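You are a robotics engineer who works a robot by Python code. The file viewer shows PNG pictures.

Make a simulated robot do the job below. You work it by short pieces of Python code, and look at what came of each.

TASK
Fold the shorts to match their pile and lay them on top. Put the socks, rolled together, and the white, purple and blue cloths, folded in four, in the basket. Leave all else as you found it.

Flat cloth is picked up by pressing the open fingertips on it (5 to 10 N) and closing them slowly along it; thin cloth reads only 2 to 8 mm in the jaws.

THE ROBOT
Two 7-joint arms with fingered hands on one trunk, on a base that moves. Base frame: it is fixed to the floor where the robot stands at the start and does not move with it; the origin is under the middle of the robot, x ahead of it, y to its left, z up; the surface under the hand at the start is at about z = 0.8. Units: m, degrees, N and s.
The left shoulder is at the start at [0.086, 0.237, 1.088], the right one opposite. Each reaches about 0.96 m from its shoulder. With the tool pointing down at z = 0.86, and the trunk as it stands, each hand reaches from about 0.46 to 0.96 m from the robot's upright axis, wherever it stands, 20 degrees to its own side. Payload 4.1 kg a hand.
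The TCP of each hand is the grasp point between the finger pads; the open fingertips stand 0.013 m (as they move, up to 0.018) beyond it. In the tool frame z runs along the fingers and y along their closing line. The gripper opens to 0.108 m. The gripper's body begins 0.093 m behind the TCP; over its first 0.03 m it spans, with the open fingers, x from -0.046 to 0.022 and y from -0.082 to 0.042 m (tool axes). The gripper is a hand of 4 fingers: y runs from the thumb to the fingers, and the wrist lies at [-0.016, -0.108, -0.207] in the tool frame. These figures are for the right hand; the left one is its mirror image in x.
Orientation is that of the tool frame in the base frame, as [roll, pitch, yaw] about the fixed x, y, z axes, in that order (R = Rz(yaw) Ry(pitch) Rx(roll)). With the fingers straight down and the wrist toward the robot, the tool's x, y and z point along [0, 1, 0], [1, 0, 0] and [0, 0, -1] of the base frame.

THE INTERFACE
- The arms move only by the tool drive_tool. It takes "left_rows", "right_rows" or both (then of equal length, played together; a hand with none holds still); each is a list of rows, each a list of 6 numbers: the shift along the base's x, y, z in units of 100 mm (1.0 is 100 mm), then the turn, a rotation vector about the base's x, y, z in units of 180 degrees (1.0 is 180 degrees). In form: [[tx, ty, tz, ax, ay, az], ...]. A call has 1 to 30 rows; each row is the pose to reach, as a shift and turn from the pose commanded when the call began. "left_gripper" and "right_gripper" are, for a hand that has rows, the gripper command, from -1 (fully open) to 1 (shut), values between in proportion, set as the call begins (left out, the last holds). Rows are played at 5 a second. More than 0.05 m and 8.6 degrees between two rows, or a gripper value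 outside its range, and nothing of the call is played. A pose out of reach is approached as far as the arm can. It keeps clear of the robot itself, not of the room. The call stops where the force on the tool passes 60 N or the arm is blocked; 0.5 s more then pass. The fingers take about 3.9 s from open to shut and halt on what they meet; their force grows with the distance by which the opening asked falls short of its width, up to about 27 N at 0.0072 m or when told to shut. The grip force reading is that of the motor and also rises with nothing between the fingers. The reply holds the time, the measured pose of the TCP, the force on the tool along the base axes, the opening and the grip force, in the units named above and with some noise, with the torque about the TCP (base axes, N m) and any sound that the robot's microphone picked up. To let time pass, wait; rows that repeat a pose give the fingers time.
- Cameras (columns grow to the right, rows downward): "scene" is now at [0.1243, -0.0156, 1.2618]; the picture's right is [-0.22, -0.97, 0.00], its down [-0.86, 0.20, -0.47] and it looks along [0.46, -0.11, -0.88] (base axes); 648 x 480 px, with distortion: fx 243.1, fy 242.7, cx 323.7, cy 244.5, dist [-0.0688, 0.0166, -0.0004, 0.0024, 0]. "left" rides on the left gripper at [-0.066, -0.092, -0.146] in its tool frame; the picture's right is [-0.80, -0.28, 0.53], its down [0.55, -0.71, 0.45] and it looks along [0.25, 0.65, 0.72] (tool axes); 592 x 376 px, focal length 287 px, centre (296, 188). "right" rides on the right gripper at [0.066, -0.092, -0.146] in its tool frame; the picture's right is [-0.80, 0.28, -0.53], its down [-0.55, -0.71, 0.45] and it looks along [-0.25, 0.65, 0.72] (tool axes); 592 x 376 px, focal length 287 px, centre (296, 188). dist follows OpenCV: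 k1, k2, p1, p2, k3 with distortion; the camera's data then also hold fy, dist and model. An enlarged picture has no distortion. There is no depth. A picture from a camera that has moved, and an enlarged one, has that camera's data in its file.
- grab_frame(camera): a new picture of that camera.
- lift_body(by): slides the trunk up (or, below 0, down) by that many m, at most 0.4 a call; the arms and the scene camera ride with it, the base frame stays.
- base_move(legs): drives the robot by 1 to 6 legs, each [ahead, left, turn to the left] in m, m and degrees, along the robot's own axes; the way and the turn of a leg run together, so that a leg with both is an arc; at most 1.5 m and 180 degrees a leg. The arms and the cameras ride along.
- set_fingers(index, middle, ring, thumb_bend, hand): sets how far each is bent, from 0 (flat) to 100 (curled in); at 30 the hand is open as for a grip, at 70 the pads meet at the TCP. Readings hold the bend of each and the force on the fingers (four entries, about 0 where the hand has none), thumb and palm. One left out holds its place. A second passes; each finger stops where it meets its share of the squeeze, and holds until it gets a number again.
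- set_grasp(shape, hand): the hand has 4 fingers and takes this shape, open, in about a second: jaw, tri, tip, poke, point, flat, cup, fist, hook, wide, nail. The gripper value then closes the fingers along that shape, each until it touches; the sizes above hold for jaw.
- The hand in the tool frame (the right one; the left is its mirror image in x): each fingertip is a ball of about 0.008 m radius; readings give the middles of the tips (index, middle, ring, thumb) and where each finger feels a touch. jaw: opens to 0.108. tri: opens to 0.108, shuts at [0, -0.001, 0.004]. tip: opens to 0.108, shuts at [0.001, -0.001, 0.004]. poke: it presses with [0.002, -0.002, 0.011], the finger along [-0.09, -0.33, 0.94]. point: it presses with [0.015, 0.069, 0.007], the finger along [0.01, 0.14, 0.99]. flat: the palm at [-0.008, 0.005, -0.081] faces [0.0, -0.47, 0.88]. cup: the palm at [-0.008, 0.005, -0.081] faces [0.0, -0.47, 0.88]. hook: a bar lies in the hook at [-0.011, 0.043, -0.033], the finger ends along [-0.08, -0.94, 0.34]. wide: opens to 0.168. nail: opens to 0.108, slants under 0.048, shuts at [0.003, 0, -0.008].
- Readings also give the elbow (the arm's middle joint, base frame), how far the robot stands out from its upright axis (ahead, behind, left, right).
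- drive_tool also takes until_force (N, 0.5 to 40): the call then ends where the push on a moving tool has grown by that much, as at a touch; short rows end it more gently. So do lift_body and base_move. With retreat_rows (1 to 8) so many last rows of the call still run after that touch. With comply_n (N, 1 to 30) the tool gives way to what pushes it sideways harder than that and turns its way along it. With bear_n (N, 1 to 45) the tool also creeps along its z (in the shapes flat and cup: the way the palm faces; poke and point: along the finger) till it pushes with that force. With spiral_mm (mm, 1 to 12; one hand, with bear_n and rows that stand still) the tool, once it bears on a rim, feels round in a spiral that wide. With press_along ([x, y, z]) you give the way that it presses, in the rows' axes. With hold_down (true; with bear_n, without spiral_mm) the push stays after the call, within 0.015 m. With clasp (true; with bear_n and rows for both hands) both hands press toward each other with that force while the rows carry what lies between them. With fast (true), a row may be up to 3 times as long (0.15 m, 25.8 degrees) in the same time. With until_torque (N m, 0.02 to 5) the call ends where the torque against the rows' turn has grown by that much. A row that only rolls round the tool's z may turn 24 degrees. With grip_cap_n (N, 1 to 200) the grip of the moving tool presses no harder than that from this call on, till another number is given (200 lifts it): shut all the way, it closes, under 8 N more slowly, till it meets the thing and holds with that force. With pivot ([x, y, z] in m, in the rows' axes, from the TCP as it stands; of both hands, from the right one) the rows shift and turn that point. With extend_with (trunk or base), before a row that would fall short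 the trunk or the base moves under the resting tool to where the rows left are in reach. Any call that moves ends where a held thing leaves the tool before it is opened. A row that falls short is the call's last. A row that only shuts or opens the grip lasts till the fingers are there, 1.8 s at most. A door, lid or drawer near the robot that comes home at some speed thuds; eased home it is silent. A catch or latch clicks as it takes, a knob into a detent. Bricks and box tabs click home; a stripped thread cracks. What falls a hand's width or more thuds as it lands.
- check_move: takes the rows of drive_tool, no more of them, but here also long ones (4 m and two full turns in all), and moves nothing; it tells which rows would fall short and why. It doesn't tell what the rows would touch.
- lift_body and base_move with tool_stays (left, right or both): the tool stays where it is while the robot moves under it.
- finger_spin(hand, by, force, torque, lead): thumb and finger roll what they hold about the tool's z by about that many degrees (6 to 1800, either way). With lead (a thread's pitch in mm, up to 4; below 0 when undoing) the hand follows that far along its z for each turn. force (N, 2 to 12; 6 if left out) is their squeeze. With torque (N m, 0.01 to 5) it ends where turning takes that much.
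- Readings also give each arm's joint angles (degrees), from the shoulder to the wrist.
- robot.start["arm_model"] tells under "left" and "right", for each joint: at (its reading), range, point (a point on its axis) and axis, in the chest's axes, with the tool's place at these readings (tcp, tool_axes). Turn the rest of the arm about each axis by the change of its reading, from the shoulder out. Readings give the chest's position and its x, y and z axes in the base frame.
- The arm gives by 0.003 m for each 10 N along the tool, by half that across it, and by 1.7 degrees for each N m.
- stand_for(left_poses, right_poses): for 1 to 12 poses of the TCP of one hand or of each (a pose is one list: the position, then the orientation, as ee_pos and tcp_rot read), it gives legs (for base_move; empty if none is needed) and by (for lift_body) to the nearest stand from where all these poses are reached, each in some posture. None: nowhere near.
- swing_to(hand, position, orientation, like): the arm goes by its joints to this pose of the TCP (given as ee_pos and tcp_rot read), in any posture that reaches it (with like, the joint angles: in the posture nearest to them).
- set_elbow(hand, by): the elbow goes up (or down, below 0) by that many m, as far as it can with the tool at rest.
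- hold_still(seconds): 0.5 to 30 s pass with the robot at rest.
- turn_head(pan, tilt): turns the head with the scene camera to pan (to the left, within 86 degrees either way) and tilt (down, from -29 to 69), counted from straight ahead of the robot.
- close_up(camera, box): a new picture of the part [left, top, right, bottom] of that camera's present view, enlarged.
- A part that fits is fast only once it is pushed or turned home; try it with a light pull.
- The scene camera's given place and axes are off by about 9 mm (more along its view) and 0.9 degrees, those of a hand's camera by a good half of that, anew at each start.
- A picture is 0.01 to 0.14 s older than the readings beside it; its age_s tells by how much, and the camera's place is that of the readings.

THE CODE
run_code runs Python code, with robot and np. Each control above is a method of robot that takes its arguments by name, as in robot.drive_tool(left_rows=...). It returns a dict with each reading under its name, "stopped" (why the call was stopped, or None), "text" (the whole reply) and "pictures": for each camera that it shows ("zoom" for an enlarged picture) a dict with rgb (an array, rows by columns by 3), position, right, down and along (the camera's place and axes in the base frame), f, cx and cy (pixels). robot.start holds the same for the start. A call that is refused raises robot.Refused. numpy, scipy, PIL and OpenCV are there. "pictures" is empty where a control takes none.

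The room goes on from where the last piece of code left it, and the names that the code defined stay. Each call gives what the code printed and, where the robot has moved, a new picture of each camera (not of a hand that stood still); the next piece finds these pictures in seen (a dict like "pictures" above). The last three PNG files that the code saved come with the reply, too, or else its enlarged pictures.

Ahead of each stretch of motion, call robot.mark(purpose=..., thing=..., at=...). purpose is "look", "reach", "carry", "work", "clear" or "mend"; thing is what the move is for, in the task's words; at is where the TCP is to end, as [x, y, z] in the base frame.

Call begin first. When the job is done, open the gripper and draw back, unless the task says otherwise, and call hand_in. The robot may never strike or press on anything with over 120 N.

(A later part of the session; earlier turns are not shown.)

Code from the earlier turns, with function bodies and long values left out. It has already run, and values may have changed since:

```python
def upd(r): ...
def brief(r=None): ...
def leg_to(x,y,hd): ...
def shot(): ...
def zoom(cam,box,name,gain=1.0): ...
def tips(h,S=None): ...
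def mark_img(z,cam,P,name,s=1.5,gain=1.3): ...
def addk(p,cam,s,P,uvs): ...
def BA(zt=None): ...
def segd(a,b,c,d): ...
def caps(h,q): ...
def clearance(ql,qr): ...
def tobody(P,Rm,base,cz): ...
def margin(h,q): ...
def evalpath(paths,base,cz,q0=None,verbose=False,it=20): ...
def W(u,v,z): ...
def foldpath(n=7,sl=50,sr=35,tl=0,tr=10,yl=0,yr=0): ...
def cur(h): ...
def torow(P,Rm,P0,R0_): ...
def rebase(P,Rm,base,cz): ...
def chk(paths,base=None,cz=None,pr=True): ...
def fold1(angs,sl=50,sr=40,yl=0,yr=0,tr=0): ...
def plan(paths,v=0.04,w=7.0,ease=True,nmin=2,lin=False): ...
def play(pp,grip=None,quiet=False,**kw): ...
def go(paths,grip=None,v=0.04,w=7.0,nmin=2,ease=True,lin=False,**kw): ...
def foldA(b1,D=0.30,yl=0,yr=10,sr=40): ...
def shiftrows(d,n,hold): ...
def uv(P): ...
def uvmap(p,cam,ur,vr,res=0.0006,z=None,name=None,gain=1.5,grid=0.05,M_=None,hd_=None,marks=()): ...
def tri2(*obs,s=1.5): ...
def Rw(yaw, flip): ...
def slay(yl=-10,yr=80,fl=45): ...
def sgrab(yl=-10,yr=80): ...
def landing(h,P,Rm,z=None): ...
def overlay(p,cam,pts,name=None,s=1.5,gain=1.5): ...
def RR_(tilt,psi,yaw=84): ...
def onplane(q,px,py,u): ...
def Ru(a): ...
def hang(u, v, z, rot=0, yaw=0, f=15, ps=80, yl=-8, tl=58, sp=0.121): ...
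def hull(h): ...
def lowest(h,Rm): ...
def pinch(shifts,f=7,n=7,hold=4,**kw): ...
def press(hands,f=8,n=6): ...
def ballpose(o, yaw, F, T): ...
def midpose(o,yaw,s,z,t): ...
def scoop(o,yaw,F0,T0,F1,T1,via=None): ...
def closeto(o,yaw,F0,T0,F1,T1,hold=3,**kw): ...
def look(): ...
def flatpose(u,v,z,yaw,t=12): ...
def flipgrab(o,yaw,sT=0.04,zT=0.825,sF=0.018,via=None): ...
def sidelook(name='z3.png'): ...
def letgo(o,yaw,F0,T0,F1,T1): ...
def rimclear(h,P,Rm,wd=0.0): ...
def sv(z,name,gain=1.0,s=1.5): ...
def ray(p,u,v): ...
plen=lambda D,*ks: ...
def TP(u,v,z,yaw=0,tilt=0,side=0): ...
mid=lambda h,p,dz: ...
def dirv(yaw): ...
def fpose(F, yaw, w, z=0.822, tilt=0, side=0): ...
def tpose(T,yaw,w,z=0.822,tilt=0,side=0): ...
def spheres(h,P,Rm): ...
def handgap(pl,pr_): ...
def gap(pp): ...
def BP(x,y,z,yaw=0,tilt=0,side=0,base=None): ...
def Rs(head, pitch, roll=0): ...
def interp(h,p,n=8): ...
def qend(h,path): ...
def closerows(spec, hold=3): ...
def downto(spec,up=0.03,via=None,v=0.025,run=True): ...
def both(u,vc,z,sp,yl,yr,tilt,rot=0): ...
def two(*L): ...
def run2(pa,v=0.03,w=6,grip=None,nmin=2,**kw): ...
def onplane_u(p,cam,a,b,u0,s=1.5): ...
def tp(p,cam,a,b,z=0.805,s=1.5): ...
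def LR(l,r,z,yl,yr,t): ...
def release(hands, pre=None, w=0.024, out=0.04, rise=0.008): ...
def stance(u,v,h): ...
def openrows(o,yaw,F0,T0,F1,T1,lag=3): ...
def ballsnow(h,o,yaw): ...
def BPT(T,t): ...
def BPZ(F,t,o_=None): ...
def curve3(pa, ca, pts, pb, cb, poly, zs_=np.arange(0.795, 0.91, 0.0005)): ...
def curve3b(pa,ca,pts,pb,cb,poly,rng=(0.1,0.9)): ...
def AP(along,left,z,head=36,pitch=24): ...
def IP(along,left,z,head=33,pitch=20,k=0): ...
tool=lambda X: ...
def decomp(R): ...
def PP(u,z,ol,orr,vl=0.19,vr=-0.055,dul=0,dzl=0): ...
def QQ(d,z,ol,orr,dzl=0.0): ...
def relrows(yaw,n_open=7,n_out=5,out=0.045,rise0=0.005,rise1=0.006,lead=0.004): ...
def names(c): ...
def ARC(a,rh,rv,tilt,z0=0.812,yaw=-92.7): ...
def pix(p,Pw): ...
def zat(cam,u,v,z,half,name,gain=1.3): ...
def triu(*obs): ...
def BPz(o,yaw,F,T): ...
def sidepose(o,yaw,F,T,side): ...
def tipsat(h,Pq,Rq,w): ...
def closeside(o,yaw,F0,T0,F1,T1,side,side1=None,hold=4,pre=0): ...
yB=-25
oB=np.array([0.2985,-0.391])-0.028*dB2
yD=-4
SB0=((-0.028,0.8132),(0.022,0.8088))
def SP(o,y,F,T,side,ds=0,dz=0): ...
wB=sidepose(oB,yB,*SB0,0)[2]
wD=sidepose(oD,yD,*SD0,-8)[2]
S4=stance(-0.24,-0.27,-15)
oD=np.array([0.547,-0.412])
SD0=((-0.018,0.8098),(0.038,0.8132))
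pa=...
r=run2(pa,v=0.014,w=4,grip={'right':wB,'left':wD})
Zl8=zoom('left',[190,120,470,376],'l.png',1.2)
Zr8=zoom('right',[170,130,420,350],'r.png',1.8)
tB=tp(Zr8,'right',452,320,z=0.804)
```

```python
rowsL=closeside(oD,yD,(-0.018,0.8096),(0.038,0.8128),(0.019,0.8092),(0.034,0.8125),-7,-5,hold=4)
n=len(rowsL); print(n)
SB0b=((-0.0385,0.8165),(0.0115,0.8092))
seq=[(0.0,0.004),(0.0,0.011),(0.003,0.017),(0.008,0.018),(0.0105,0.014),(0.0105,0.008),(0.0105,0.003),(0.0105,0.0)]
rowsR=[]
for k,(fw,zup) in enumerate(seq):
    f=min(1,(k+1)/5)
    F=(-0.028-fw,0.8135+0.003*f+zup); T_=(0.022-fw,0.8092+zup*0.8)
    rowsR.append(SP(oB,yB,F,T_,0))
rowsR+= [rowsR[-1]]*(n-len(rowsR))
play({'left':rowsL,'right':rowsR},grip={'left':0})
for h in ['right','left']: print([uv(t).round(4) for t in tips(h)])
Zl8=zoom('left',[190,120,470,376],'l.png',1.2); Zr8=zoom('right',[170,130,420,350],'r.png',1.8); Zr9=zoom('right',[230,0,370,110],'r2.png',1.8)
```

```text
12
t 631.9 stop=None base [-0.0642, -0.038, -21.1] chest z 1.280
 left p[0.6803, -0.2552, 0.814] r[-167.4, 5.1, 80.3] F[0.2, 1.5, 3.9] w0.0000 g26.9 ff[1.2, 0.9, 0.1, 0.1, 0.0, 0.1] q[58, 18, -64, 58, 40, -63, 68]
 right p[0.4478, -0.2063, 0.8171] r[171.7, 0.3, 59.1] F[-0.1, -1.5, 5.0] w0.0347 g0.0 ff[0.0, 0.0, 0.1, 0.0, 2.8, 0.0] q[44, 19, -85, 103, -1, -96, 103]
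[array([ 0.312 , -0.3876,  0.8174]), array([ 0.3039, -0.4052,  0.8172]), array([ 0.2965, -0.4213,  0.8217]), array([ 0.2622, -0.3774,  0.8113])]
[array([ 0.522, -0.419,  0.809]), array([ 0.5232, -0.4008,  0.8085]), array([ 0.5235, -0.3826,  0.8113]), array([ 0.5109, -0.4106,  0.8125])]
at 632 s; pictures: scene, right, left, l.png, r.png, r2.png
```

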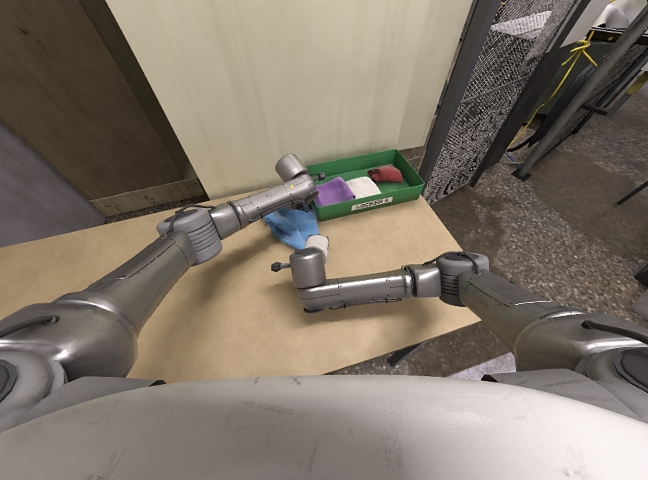

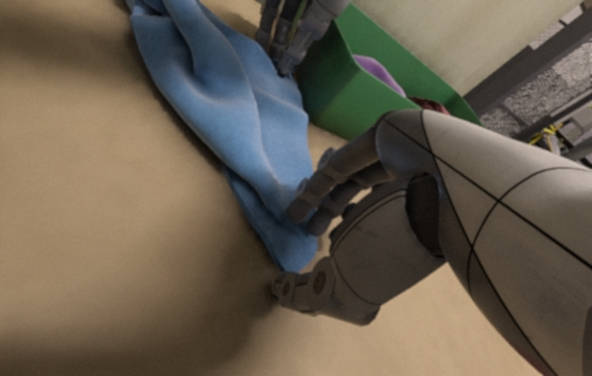

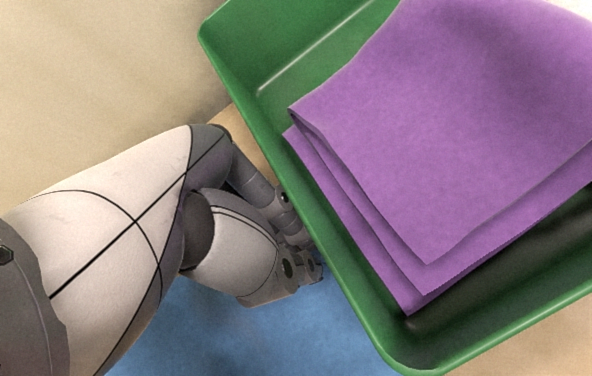

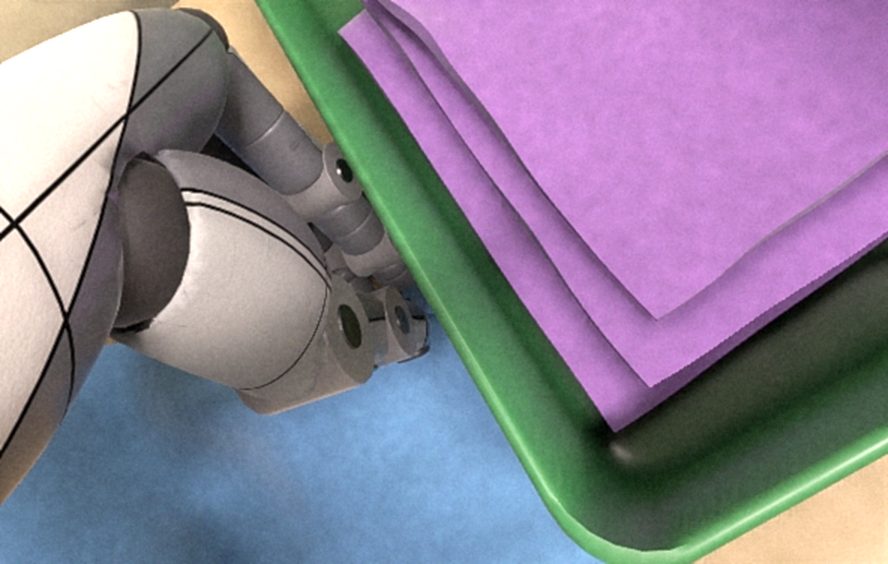

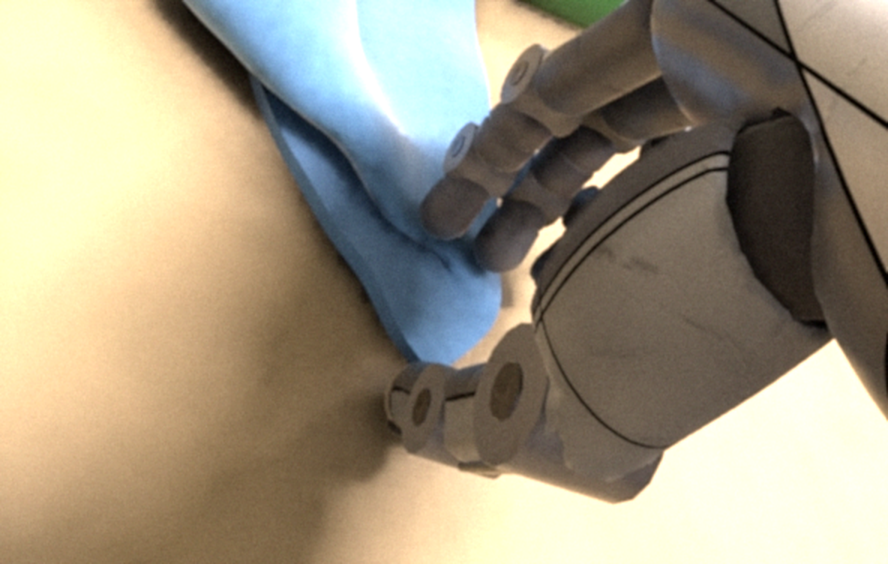

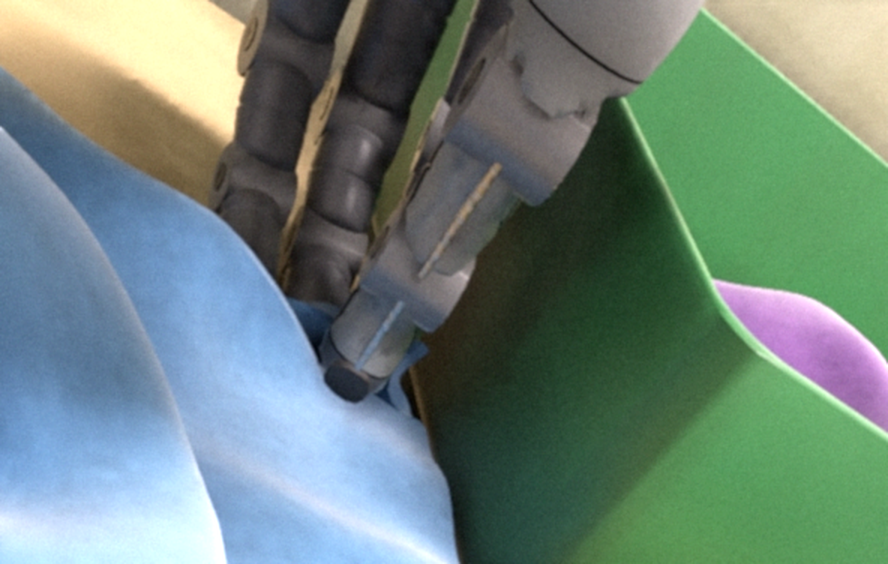

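```python
w0=0.0347; n=6
Ts=[0.0115,0.012,0.012,0.011,0.006,0.000,-0.005,-0.007,-0.007,-0.007,-0.007]
zF=[0.821,0.823,0.820,0.8140,0.8130,0.8130,0.8130,0.8130,0.8130,0.8130,0.8130]
rowsR=[]
for k,(ts,zf) in enumerate(zip(Ts,zF)):
    f=float(np.clip((k-0.0)/n,0,1)); sep=w0*(1-f)+0.0155; zt=0.8097
    F=(ts-np.sqrt(sep**2-(zf-zt)**2),zf); rowsR.append(SP(oB,yB,F,(ts,zt),0)); print(k,round(F[0],4),end='; ')
play({'right':rowsR},grip={'right':0})
for h in ['right']: print([uv(t).round(4) for t in tips(h)])
Zr8=zoom('right',[170,130,420,350],'r0.png',1.8)
pl=uv(cur('left')[0]); pr=uv(cur('right')[0]); print(pl,pr,np.linalg.norm(pl-pr))
```

```text
0 -0.0374; 1 -0.0304; 2 -0.0252; 3 -0.0216; 4 -0.0209; 5 -0.021; 6 -0.0201; 7 -0.0221; 8 -0.0221; 9 -0.0221; 10 -0.0221; t 634.6 stop=None base [-0.0642, -0.0379, -21.1] chest z 1.279
 left p[0.6799, -0.2552, 0.8142] r[-167.4, 5.1, 80.3] F[0.0, 1.9, 4.5] w0.0000 g26.9 ff[2.3, 0.1, 0.1, 0.2, 0.2, 0.0] q[58, 18, -64, 58, 40, -63, 68]
 right p[0.4481, -0.2056, 0.8159] r[167.5, -0.4, 59.0] F[0.0, -0.6, 7.8] w0.0000 g27.3 ff[0.1, 0.0, 0.0, 0.0, 0.1, 0.0] q[44, 19, -87, 102, -5, -96, 106]
[array([ 0.2942, -0.3764,  0.8125]), array([ 0.2739, -0.3903,  0.8149]), array([ 0.2736, -0.4094,  0.8156]), array([ 0.287 , -0.3814,  0.8142])]
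[ 0.521  -0.4102  0.8142] [ 0.2854 -0.3843  0.8159] 0.23702544167240785
at 635 s; pictures: scene, right, r0.png
```

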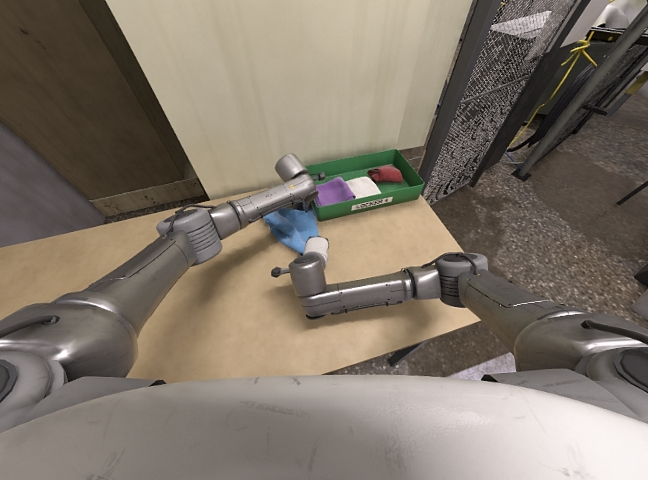

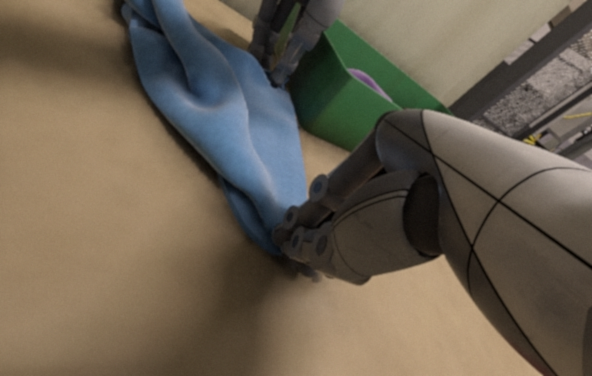

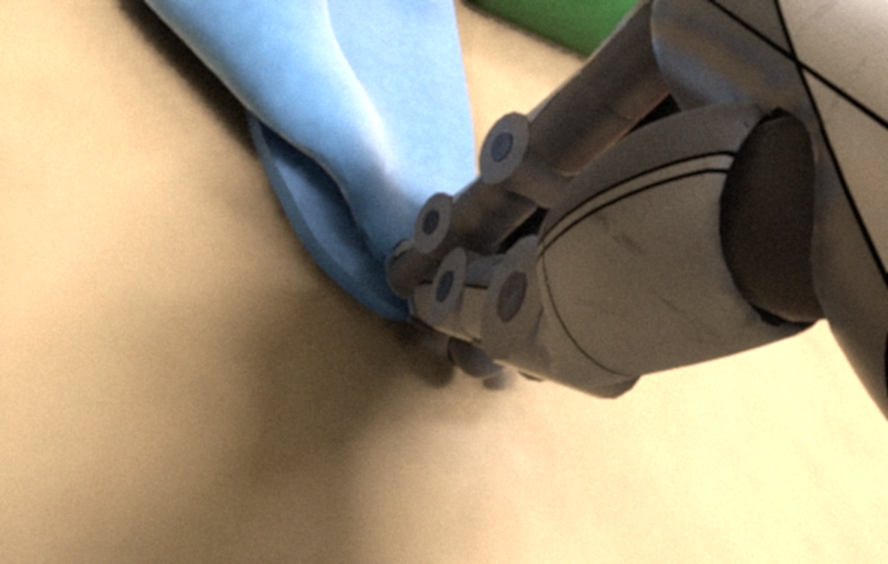

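```python
pa={'left':[TP(0.519,-0.405,0.832,-4,-12,-6),TP(0.516,-0.385,0.858,-4,-9,-10)],
    'right':[TP(0.286,-0.384,0.834,-25,11,0),TP(0.287,-0.382,0.856,-25,9,0)]}
r=run2(pa,v=0.014,w=4)
for h in ['right','left']: print([uv(t).round(4) for t in tips(h)])
Zl8=zoom('left',[190,120,470,376],'l.png',1.2); Zr8=zoom('right',[170,150,400,376],'r.png',1.8); Zr9=zoom('right',[190,0,370,130],'r2.png',1.8)
```

```text
every row is in reach gap 0.122 (np.float64(0.0), np.float64(0.113), 23)
t 637.3 stop=None base [-0.0641, -0.038, -21.1] chest z 1.280
 left p[0.6783, -0.2298, 0.8564] r[-171.1, 10.1, 80.3] F[0.8, -1.0, 0.0] w0.0000 g27.0 ff[0.0, 0.0, 0.1, 0.1, 0.0, 0.1] q[53, 27, -60, 75, 36, -65, 73]
 right p[0.4497, -0.2051, 0.8535] r[171.1, 0.4, 59.3] F[1.4, -0.2, 1.3] w0.0000 g2.7 ff[0.1, 0.1, 0.0, 0.0, 0.1, 0.1] q[46, 19, -83, 108, 1, -100, 102]
[array([ 0.298 , -0.377 ,  0.8498]), array([ 0.282 , -0.3921,  0.8513]), array([ 0.2797, -0.4108,  0.8539]), array([ 0.2841, -0.3808,  0.8523])]
[array([ 0.5188, -0.3952,  0.8526]), array([ 0.518 , -0.3766,  0.8506]), array([ 0.5187, -0.3577,  0.8516]), array([ 0.5075, -0.3855,  0.8543])]
at 637 s; pictures: scene, right, left, l.png, r.png, r2.png
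```

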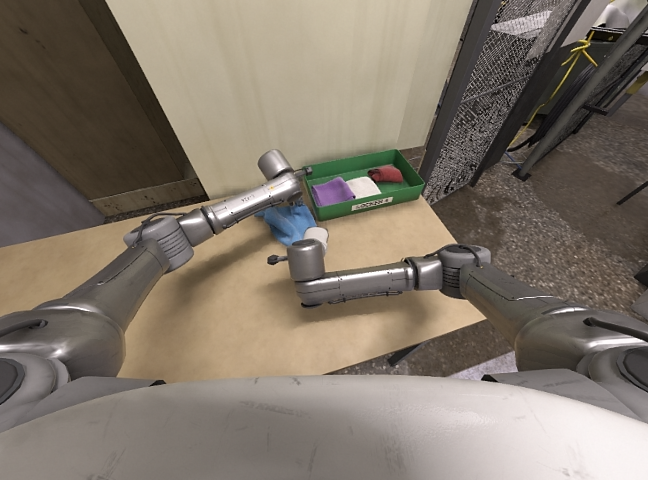

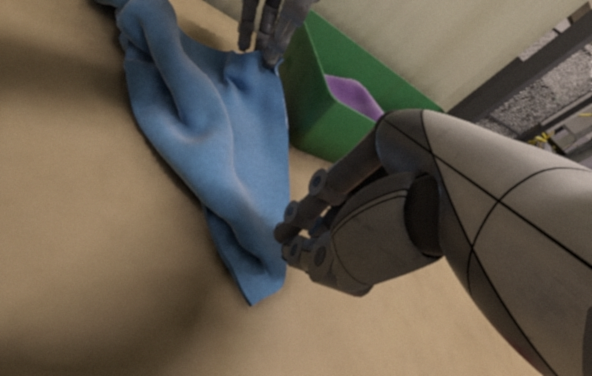

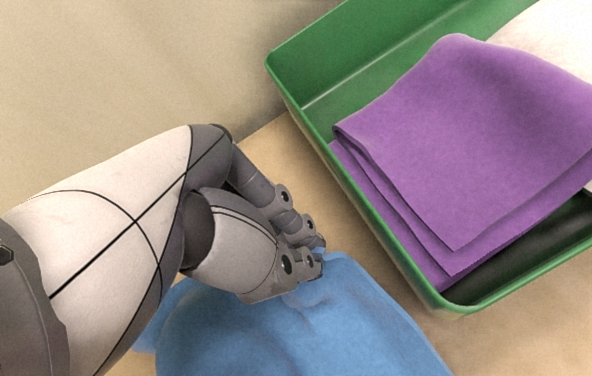

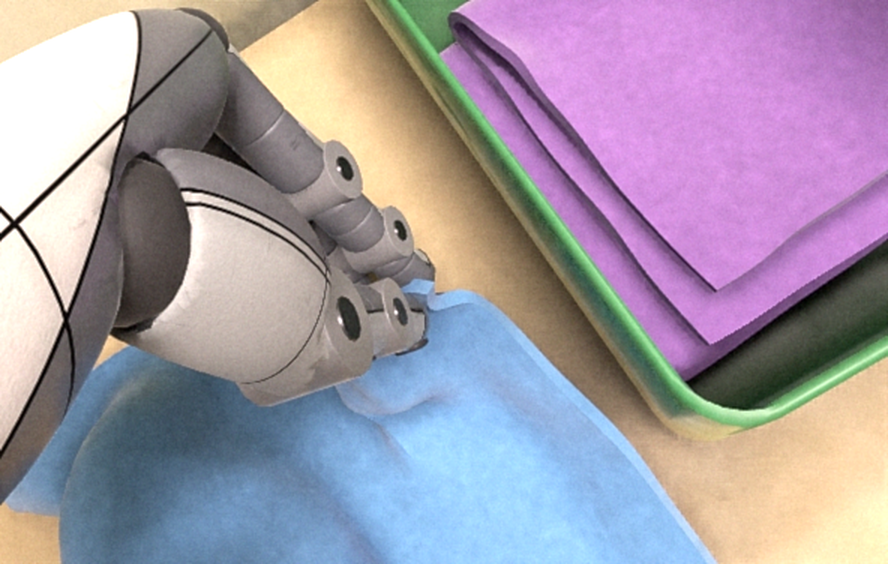

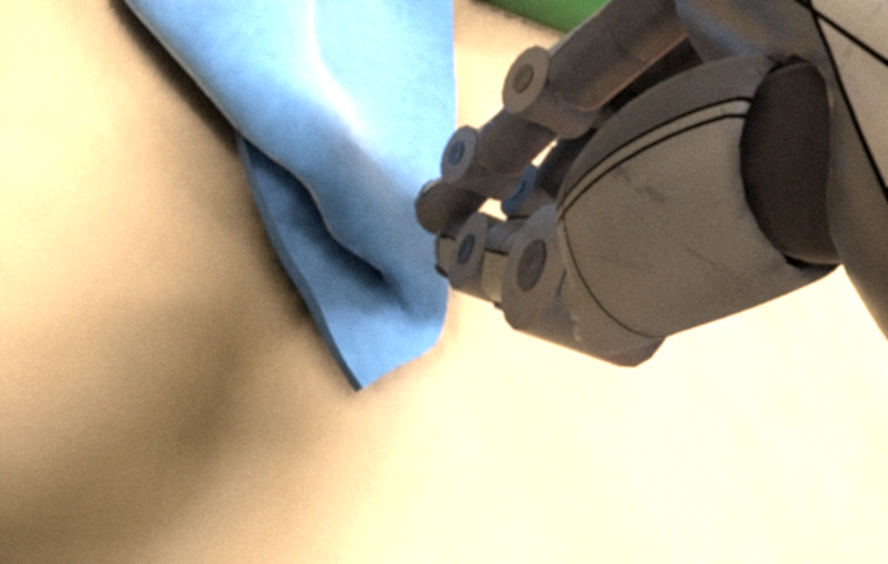

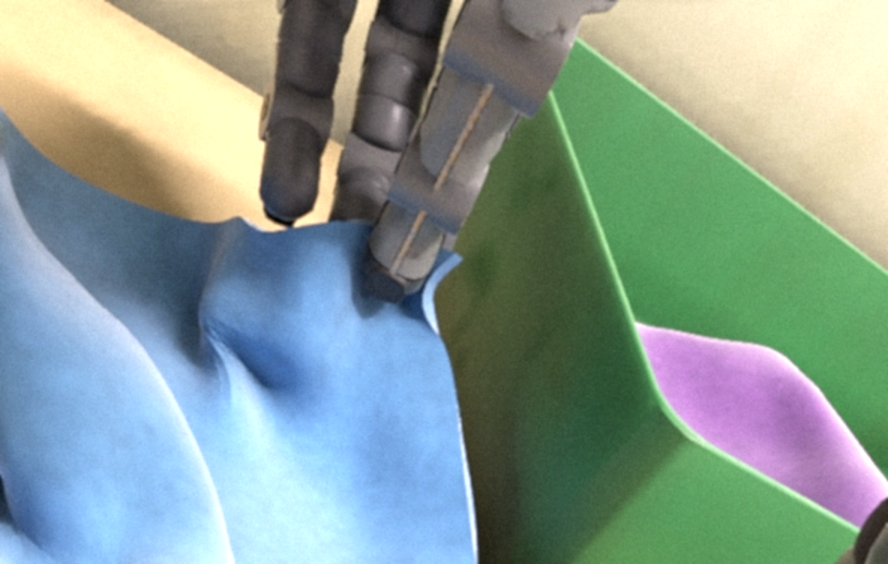

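```python
print('tip',tp(Zr8,'right',360,388,z=0.804))
print('BX',[tp(Zr8,'right',a,b,z=0.804) for a,b in [(335,345),(305,285),(265,215),(245,150)]])
print('BD',[tp(Zr8,'right',a,b,z=z) for a,b,z in [(400,366,0.804),(437,343,0.806),(448,300,0.812),(456,100,0.815)]])
print('nose',[tp(Zr8,'right',a,b,z=z) for a,b,z in [(405,305,0.805),(380,270,0.808),(335,235,0.813),(300,180,0.818),(245,140,0.818)]])
uvmap(Zr8,'right',(0.23,0.37),(-0.44,-0.30),res=0.0002,z=0.806,name='m.png',gain=1.8,grid=0.02)
```

```text
tip [ 0.264  -0.3744]
BX [array([ 0.2754, -0.3674]), array([ 0.2921, -0.3589]), array([ 0.3122, -0.3469]), array([ 0.333 , -0.3404])]
BD [array([ 0.2703, -0.388 ]), array([ 0.2768, -0.4007]), array([ 0.2881, -0.4025]), array([ 0.3664, -0.4174])]
nose [array([ 0.2883, -0.3913]), array([ 0.2973, -0.3816]), array([ 0.3042, -0.3644]), array([ 0.3173, -0.3514]), array([ 0.327 , -0.3349])]
at 637 s; pictures: m.png
```

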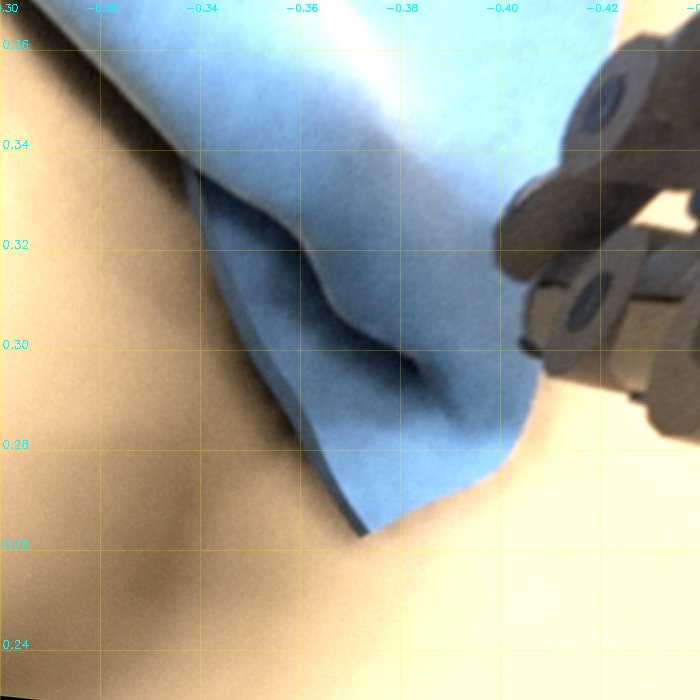

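```python
pa={'left':[TP(0.503,-0.385,0.915,-4,-8,-14),TP(0.468,-0.39,0.975,-4,-6,-18),TP(0.43,-0.395,1.012,-4,-5,-20)],
    'right':[TP(0.255,-0.405,0.875,0,10,-2),TP(0.232,-0.43,0.885,28,13,-6),TP(0.228,-0.438,0.885,48,15,-10)]}
print([round(float(np.linalg.norm(uv(p[0])-np.array([0.264,-0.374,0.803]))),3) for p in pa['left']])
robot.mark(purpose='mend',thing='blue cloth',at=[float(x) for x in TP(0.28,-0.385,0.82)[0]])
r=run2(pa,v=0.022,w=6,grip={'right':0.04})
Zr8=zat('right',0.31,-0.37,0.83,130,'r.png',1.8); Zs8=zat('scene',0.36,-0.35,0.85,55,'s.png',1.2); Zl8=zat('left',0.31,-0.37,0.82,140,'l.png',1.2)
```

```text
[0.264, 0.267, 0.268]
every row is in reach gap 0.127 (np.float64(0.0), np.float64(0.122), 18)
t 640.6 stop=None base [-0.0642, -0.038, -21.1] chest z 1.280
 left p[0.5902, -0.2309, 1.0123] r[-174.8, 20.0, 80.1] F[0.7, 0.6, -1.2] w0.0000 g26.6 ff[0.0, 0.1, 0.0, 0.0, 0.0, 0.0] q[52, 37, -52, 110, 36, -81, 87]
 right p[0.3858, -0.2539, 0.8846] r[164.8, 9.8, 132.2] F[-0.4, 1.0, 0.8] w0.0394 g0.1 ff[0.0, 0.0, 0.0, 0.1, 0.0, 0.1] q[55, 54, -98, 122, -9, -31, 65]
at 641 s; pictures: scene, right, left, r.png, s.png, l.png
```

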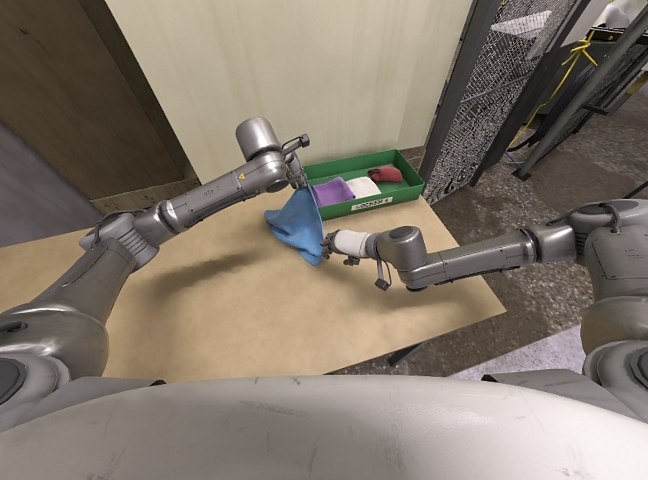

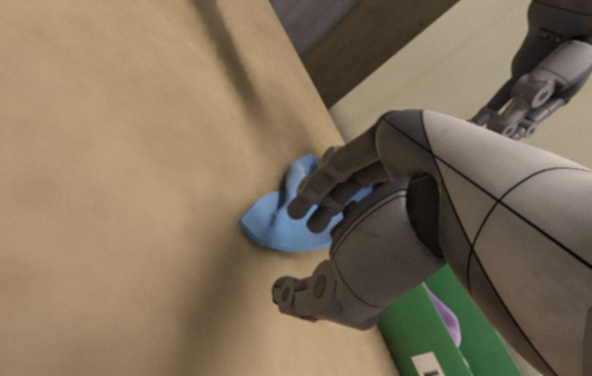

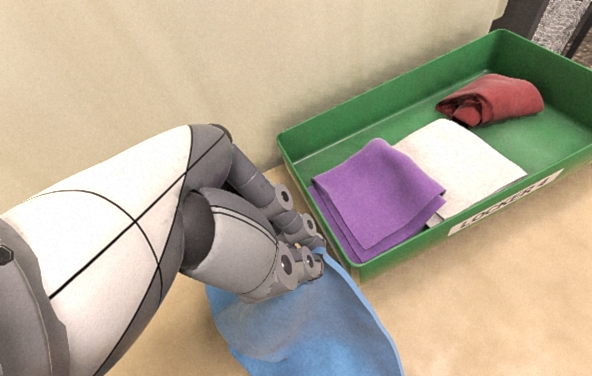

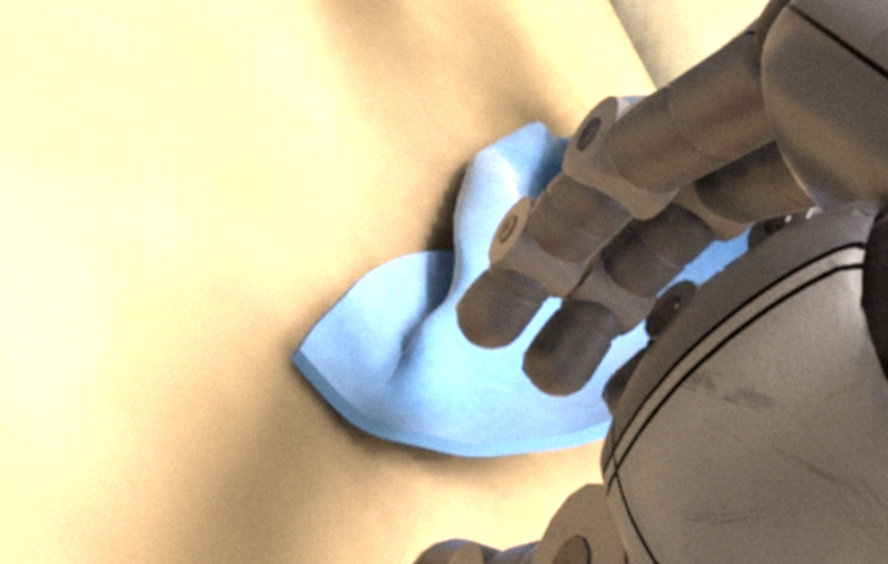

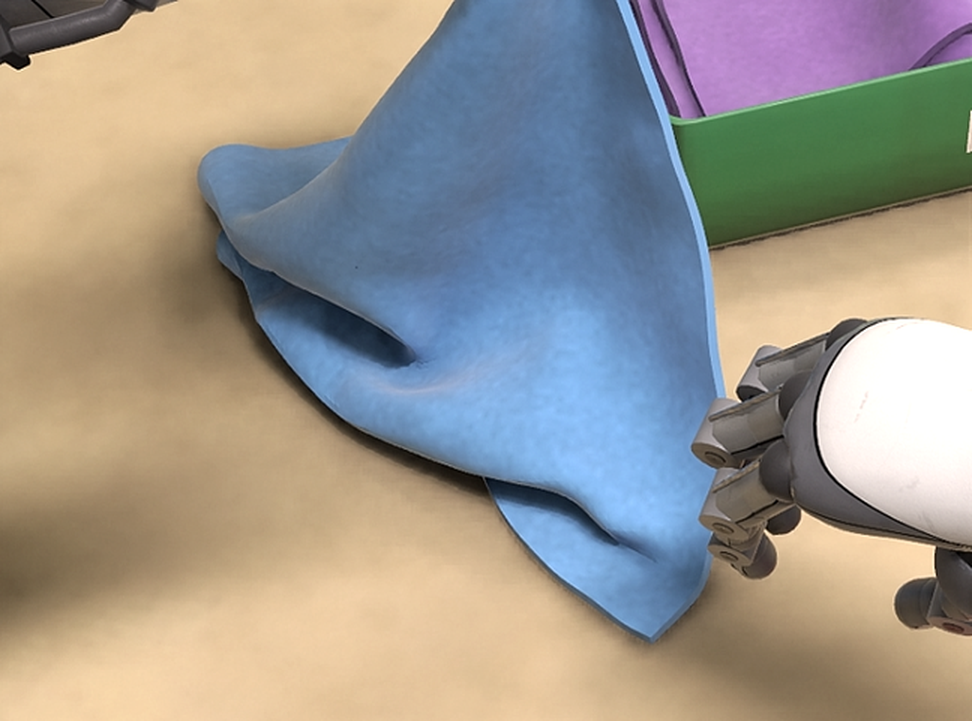

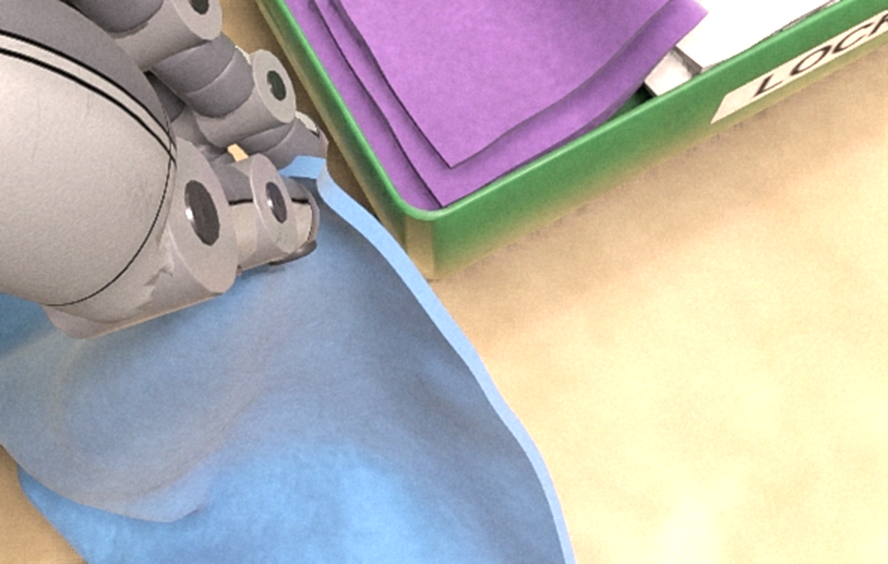

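```python
print('tip',triu((Zs8,'scene',652,638),(Zr8,'right',296,358)))
polyS=[(652,638),(690,600),(706,570),(713,530),(718,470),(720,400),(712,290),(690,190)]
print(curve3b(Zr8,'right',[(325,388),(355,420),(410,441),(470,451),(540,445),(605,430)],Zs8,'scene',polyS))
polyX=[(652,638),(600,605),(540,565),(505,520),(485,480)]
print(curve3b(Zr8,'right',[(330,315),(365,275),(410,255),(450,252)],Zs8,'scene',polyX))
polyN=[(655,560),(618,543),(570,495),(530,485),(485,475),(400,445),(330,405)]
print(curve3b(Zr8,'right',[(398,378),(420,328),(450,290),(455,230)],Zs8,'scene',polyN))
```

```text
tip (array([ 0.2697, -0.3794,  0.8009]), np.float64(1.0))
[([0.276, -0.389, 0.802], 0.3), ([0.284, -0.399, 0.801], 0.1), ([0.296, -0.41, 0.807], 0.3), ([0.313, -0.417, 0.814], 0.1), ([0.327, -0.423, 0.829], 0.3), ([0.338, -0.426, 0.846], 0.5)]
[([0.286, -0.366, 0.804], 0.0), ([0.311, -0.349, 0.801], 0.1), ([0.338, -0.339, 0.802], 0.2), ([0.358, -0.338, 0.805], 7.9)]
[([0.333, -0.377, 0.782], 0.1), ([0.389, -0.343, 0.757], 0.1), ([0.323, -0.366, 0.822], 0.1), ([0.349, -0.336, 0.816], 0.2)]
at 641 s; pictures: none, as the robot has not moved
```

```python
pa={'left':[TP(0.42,-0.397,1.03,-4,-5,-20),TP(0.412,-0.398,1.046,-4,-5,-20)]}
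r=run2(pa,v=0.012,w=4)
Zr8=zat('right',0.31,-0.38,0.83,110,'r.png',1.8); Zs8=zat('scene',0.32,-0.37,0.83,36,'s.png',1.2)
```

```text
every row is in reach gap 0.146 (np.float64(0.0), 9, 30)
t 642.5 stop=None base [-0.0641, -0.038, -21.1] chest z 1.280
 left p[0.5724, -0.2323, 1.0456] r[-174.8, 19.9, 80.1] F[1.8, -0.4, -1.1] w0.0000 g27.3 ff[0.1, 0.0, 0.1, 0.0, 0.0, 0.0] q[54, 37, -50, 114, 38, -86, 89]
 right p[0.3855, -0.2543, 0.8848] r[164.8, 9.7, 132.1] F[0.0, 0.7, 0.9] w0.0394 g0.0 ff[0.1, 0.0, 0.0, 0.0, 0.0, 0.0] q[55, 54, -98, 122, -9, -31, 65]
at 643 s; pictures: scene, left, r.png, s.png
```

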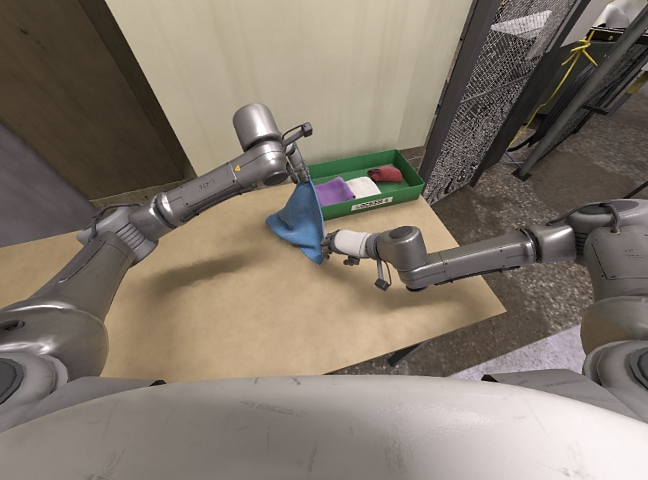

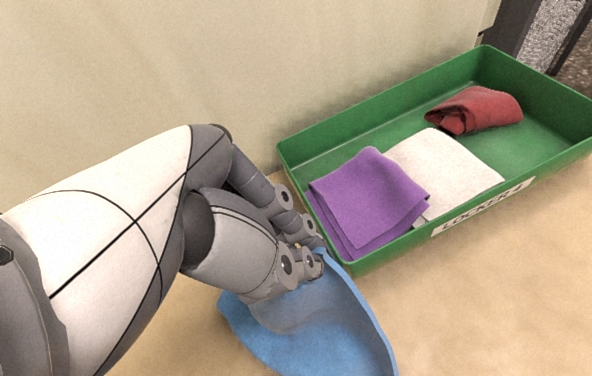

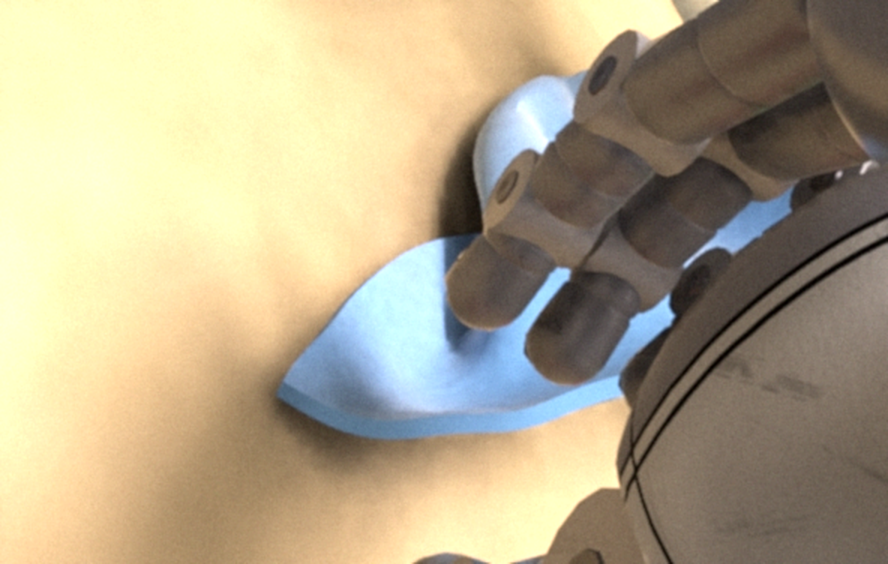

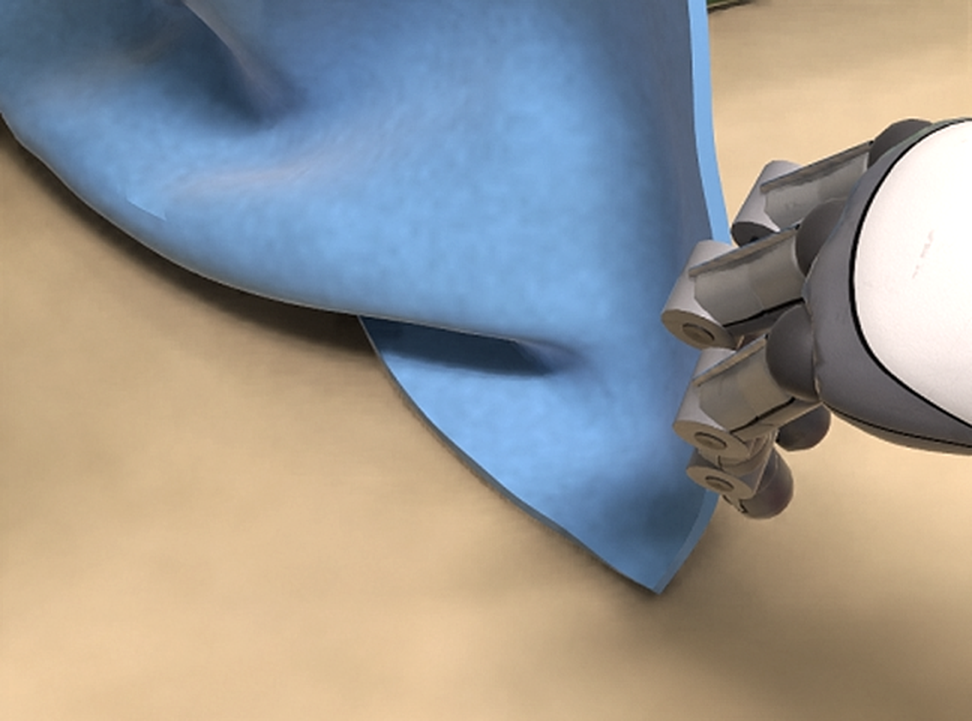

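```python
print('tip',triu((Zs8,'scene',659,593),(Zr8,'right',279,392)))
polyS=[(659,593),(690,545),(712,495),(725,440),(730,350),(722,240),(706,130),(700,20)]
print(curve3b(Zr8,'right',[(310,408),(345,424),(390,430),(450,424),(520,420),(570,402),(615,388)],Zs8,'scene',polyS))
polyX=[(659,593),(580,540),(500,487),(420,410),(375,345),(360,318)]
print(curve3b(Zr8,'right',[(305,350),(345,305),(390,262),(440,238)],Zs8,'scene',polyX))
print('apex',triu((Zs8,'scene',565,362),(Zr8,'right',460,345)))
```

```text
tip (array([ 0.2697, -0.3938,  0.8021]), np.float64(0.4))
[([0.274, -0.4, 0.806], 0.3), ([0.279, -0.406, 0.81], 0.3), ([0.284, -0.412, 0.818], 0.3), ([0.289, -0.416, 0.831], 0.4), ([0.3, -0.421, 0.842], 0.3), ([0.304, -0.422, 0.854], 0.5), ([0.31, -0.423, 0.863], 0.4)]
[([0.275, -0.386, 0.809], 0.2), ([0.303, -0.37, 0.802], 0.1), ([0.327, -0.356, 0.804], 0.5), ([0.356, -0.346, 0.803], 0.4)]
apex (array([ 0.3343, -0.3873,  0.8116]), np.float64(3.3))
at 643 s; pictures: none, as the robot has not moved
```

```python
yB=39; oB=np.array([0.283,-0.4105]); lf=np.array([-np.sin(np.radians(yB)),np.cos(np.radians(yB))])
SB0=((-0.030,0.8165),(0.021,0.8128))
wB=sidepose(oB,yB,*SB0,-20)[2]
pa={'right':[SP(oB+lf*0.036,yB+3,*SB0,-16,0.012,0.038),SP(oB+lf*0.02,yB,*SB0,-20,0.002,0.010),SP(oB+lf*0.006,yB,*SB0,-20,0,0.003),SP(oB,yB,*SB0,-20)]}
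print(wB,tipsat('right',*pa['right'][-1],wB))
robot.mark(purpose='reach',thing='blue cloth',at=[float(x) for x in pa['right'][-1][0]])
r=run2(pa,v=0.018,w=5,grip={'right':wB})
print([uv(t).round(4) for t in tips('right')])
Zr8=zoom('right',[170,130,420,350],'r.png',1.8); Zs8=zat('scene',0.31,-0.39,0.83,36,'s.png',1.2)
```

```text
0.035634039543145826 [array([ 0.3009, -0.3845,  0.813 ]), array([ 0.3121, -0.3984,  0.8195]), array([ 0.3217, -0.4106,  0.8294]), array([ 0.2669, -0.4261,  0.8139])]
every row is in reach gap 0.128 (np.float64(0.0), 9, 21)
t 645.2 stop=None base [-0.0641, -0.038, -21.1] chest z 1.280
 left p[0.5725, -0.2319, 1.0455] r[-174.8, 20.0, 80.1] F[1.5, -0.1, -1.2] w0.0000 g26.8 ff[0.0, 0.0, 0.0, 0.0, 0.0, 0.0] q[54, 37, -50, 114, 38, -86, 89]
 right p[0.4454, -0.2271, 0.8182] r[176.2, 20.1, 123.4] F[-0.4, 0.2, 1.5] w0.0343 g0.1 ff[0.0, 0.1, 0.1, 0.1, 0.0, 0.1] q[61, 35, -104, 110, 0, -55, 66]
[array([ 0.3006, -0.3849,  0.8117]), array([ 0.3112, -0.3975,  0.8181]), array([ 0.3217, -0.4093,  0.8298]), array([ 0.2667, -0.4246,  0.8139])]
at 646 s; pictures: scene, right, r.png, s.png
```

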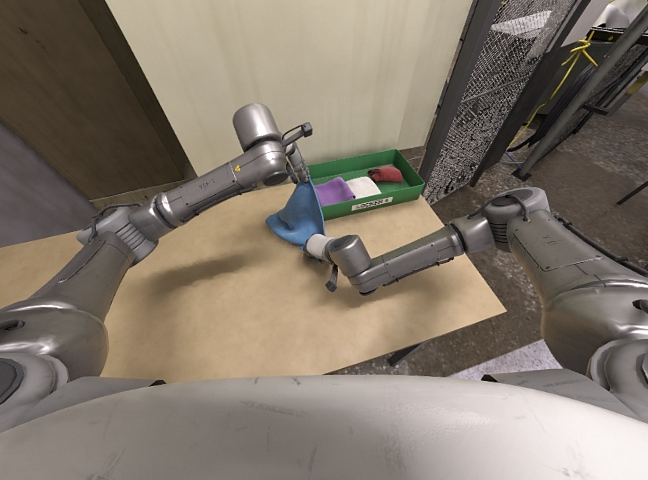

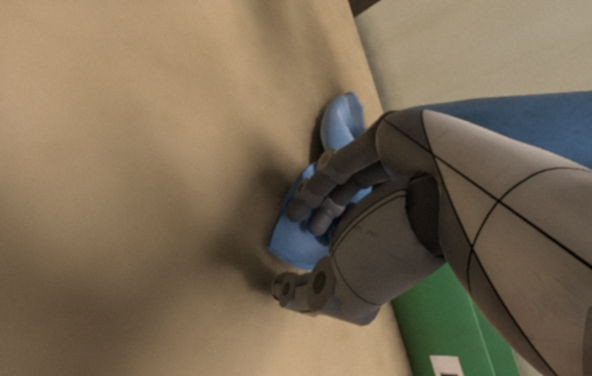

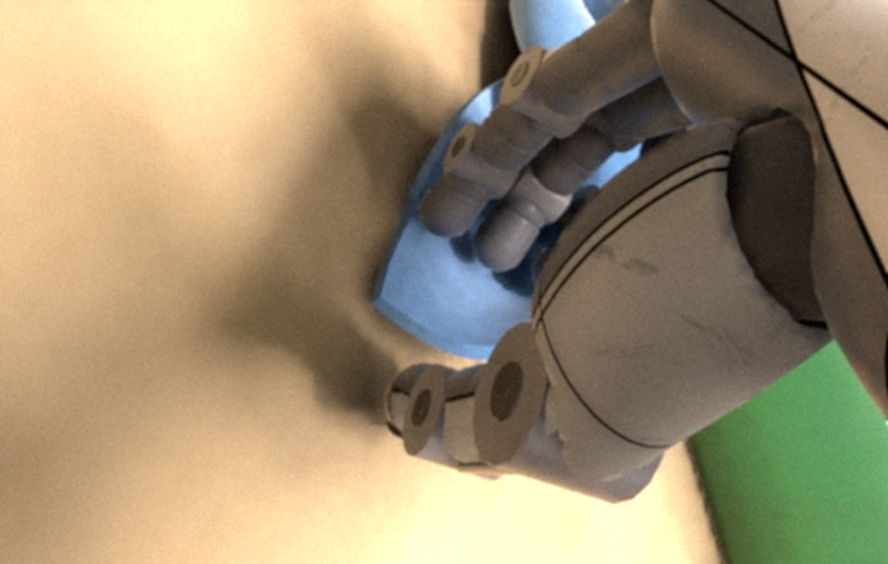

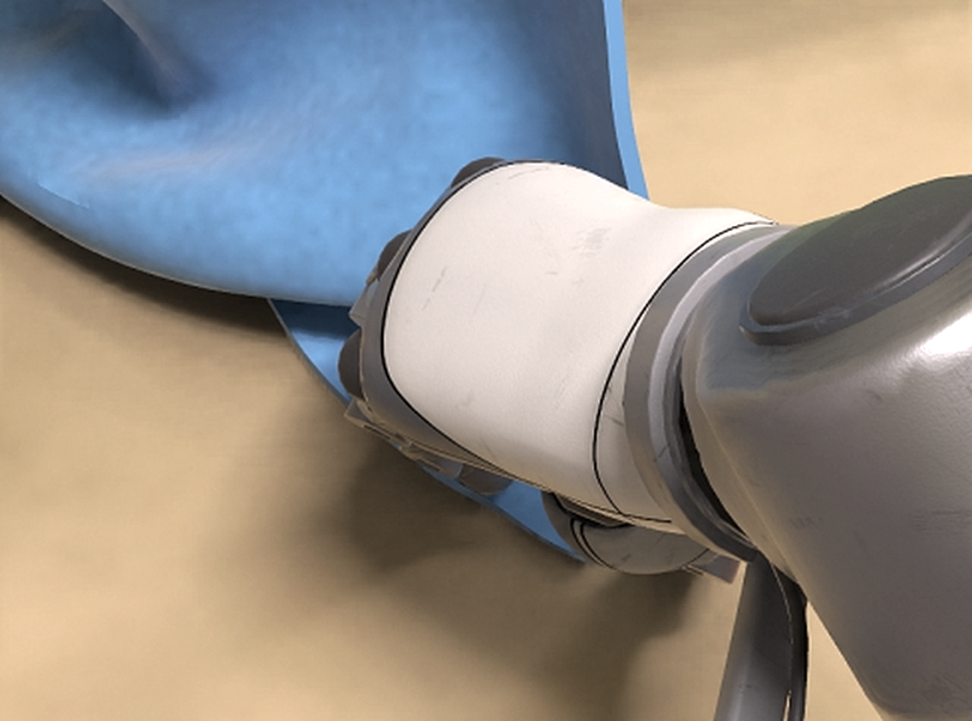

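```python
rows=closeside(oB,yB,(-0.030,0.8168),(0.021,0.8102),(-0.0235,0.8160),(-0.009,0.8108),-20,-17,hold=4)
play({'right':rows},grip={'right':0})
tt=[uv(t).round(4) for t in tips('right')]; print(tt,np.linalg.norm(tt[0]-tt[3]),np.linalg.norm(tt[1]-tt[3]))
Zr8=zoom('right',[190,170,370,320],'r.png',1.8); Zs8=zat('scene',0.30,-0.39,0.82,30,'s.png',1.2)
```

```text
t 648.2 stop=None base [-0.0641, -0.038, -21.1] chest z 1.280
 left p[0.5723, -0.2322, 1.0455] r[-174.8, 20.0, 80.1] F[1.2, -0.2, -2.1] w0.0000 g26.8 ff[0.0, 0.0, 0.0, 0.0, 0.1, 0.0] q[54, 37, -50, 114, 38, -86, 89]
 right p[0.4552, -0.2231, 0.8175] r[160.2, 17.0, 123.3] F[-0.1, -0.6, 4.7] w0.0000 g27.1 ff[0.0, 0.1, 0.1, 0.0, 0.0, 0.0] q[49, 39, -95, 103, -24, -38, 74]
[array([ 0.2899, -0.396 ,  0.8126]), array([ 0.3031, -0.4045,  0.816 ]), array([ 0.3125, -0.4204,  0.8247]), array([ 0.2903, -0.4047,  0.8114])] 0.008791473141629888 0.013602940858505518
at 648 s; pictures: scene, right, r.png, s.png
```

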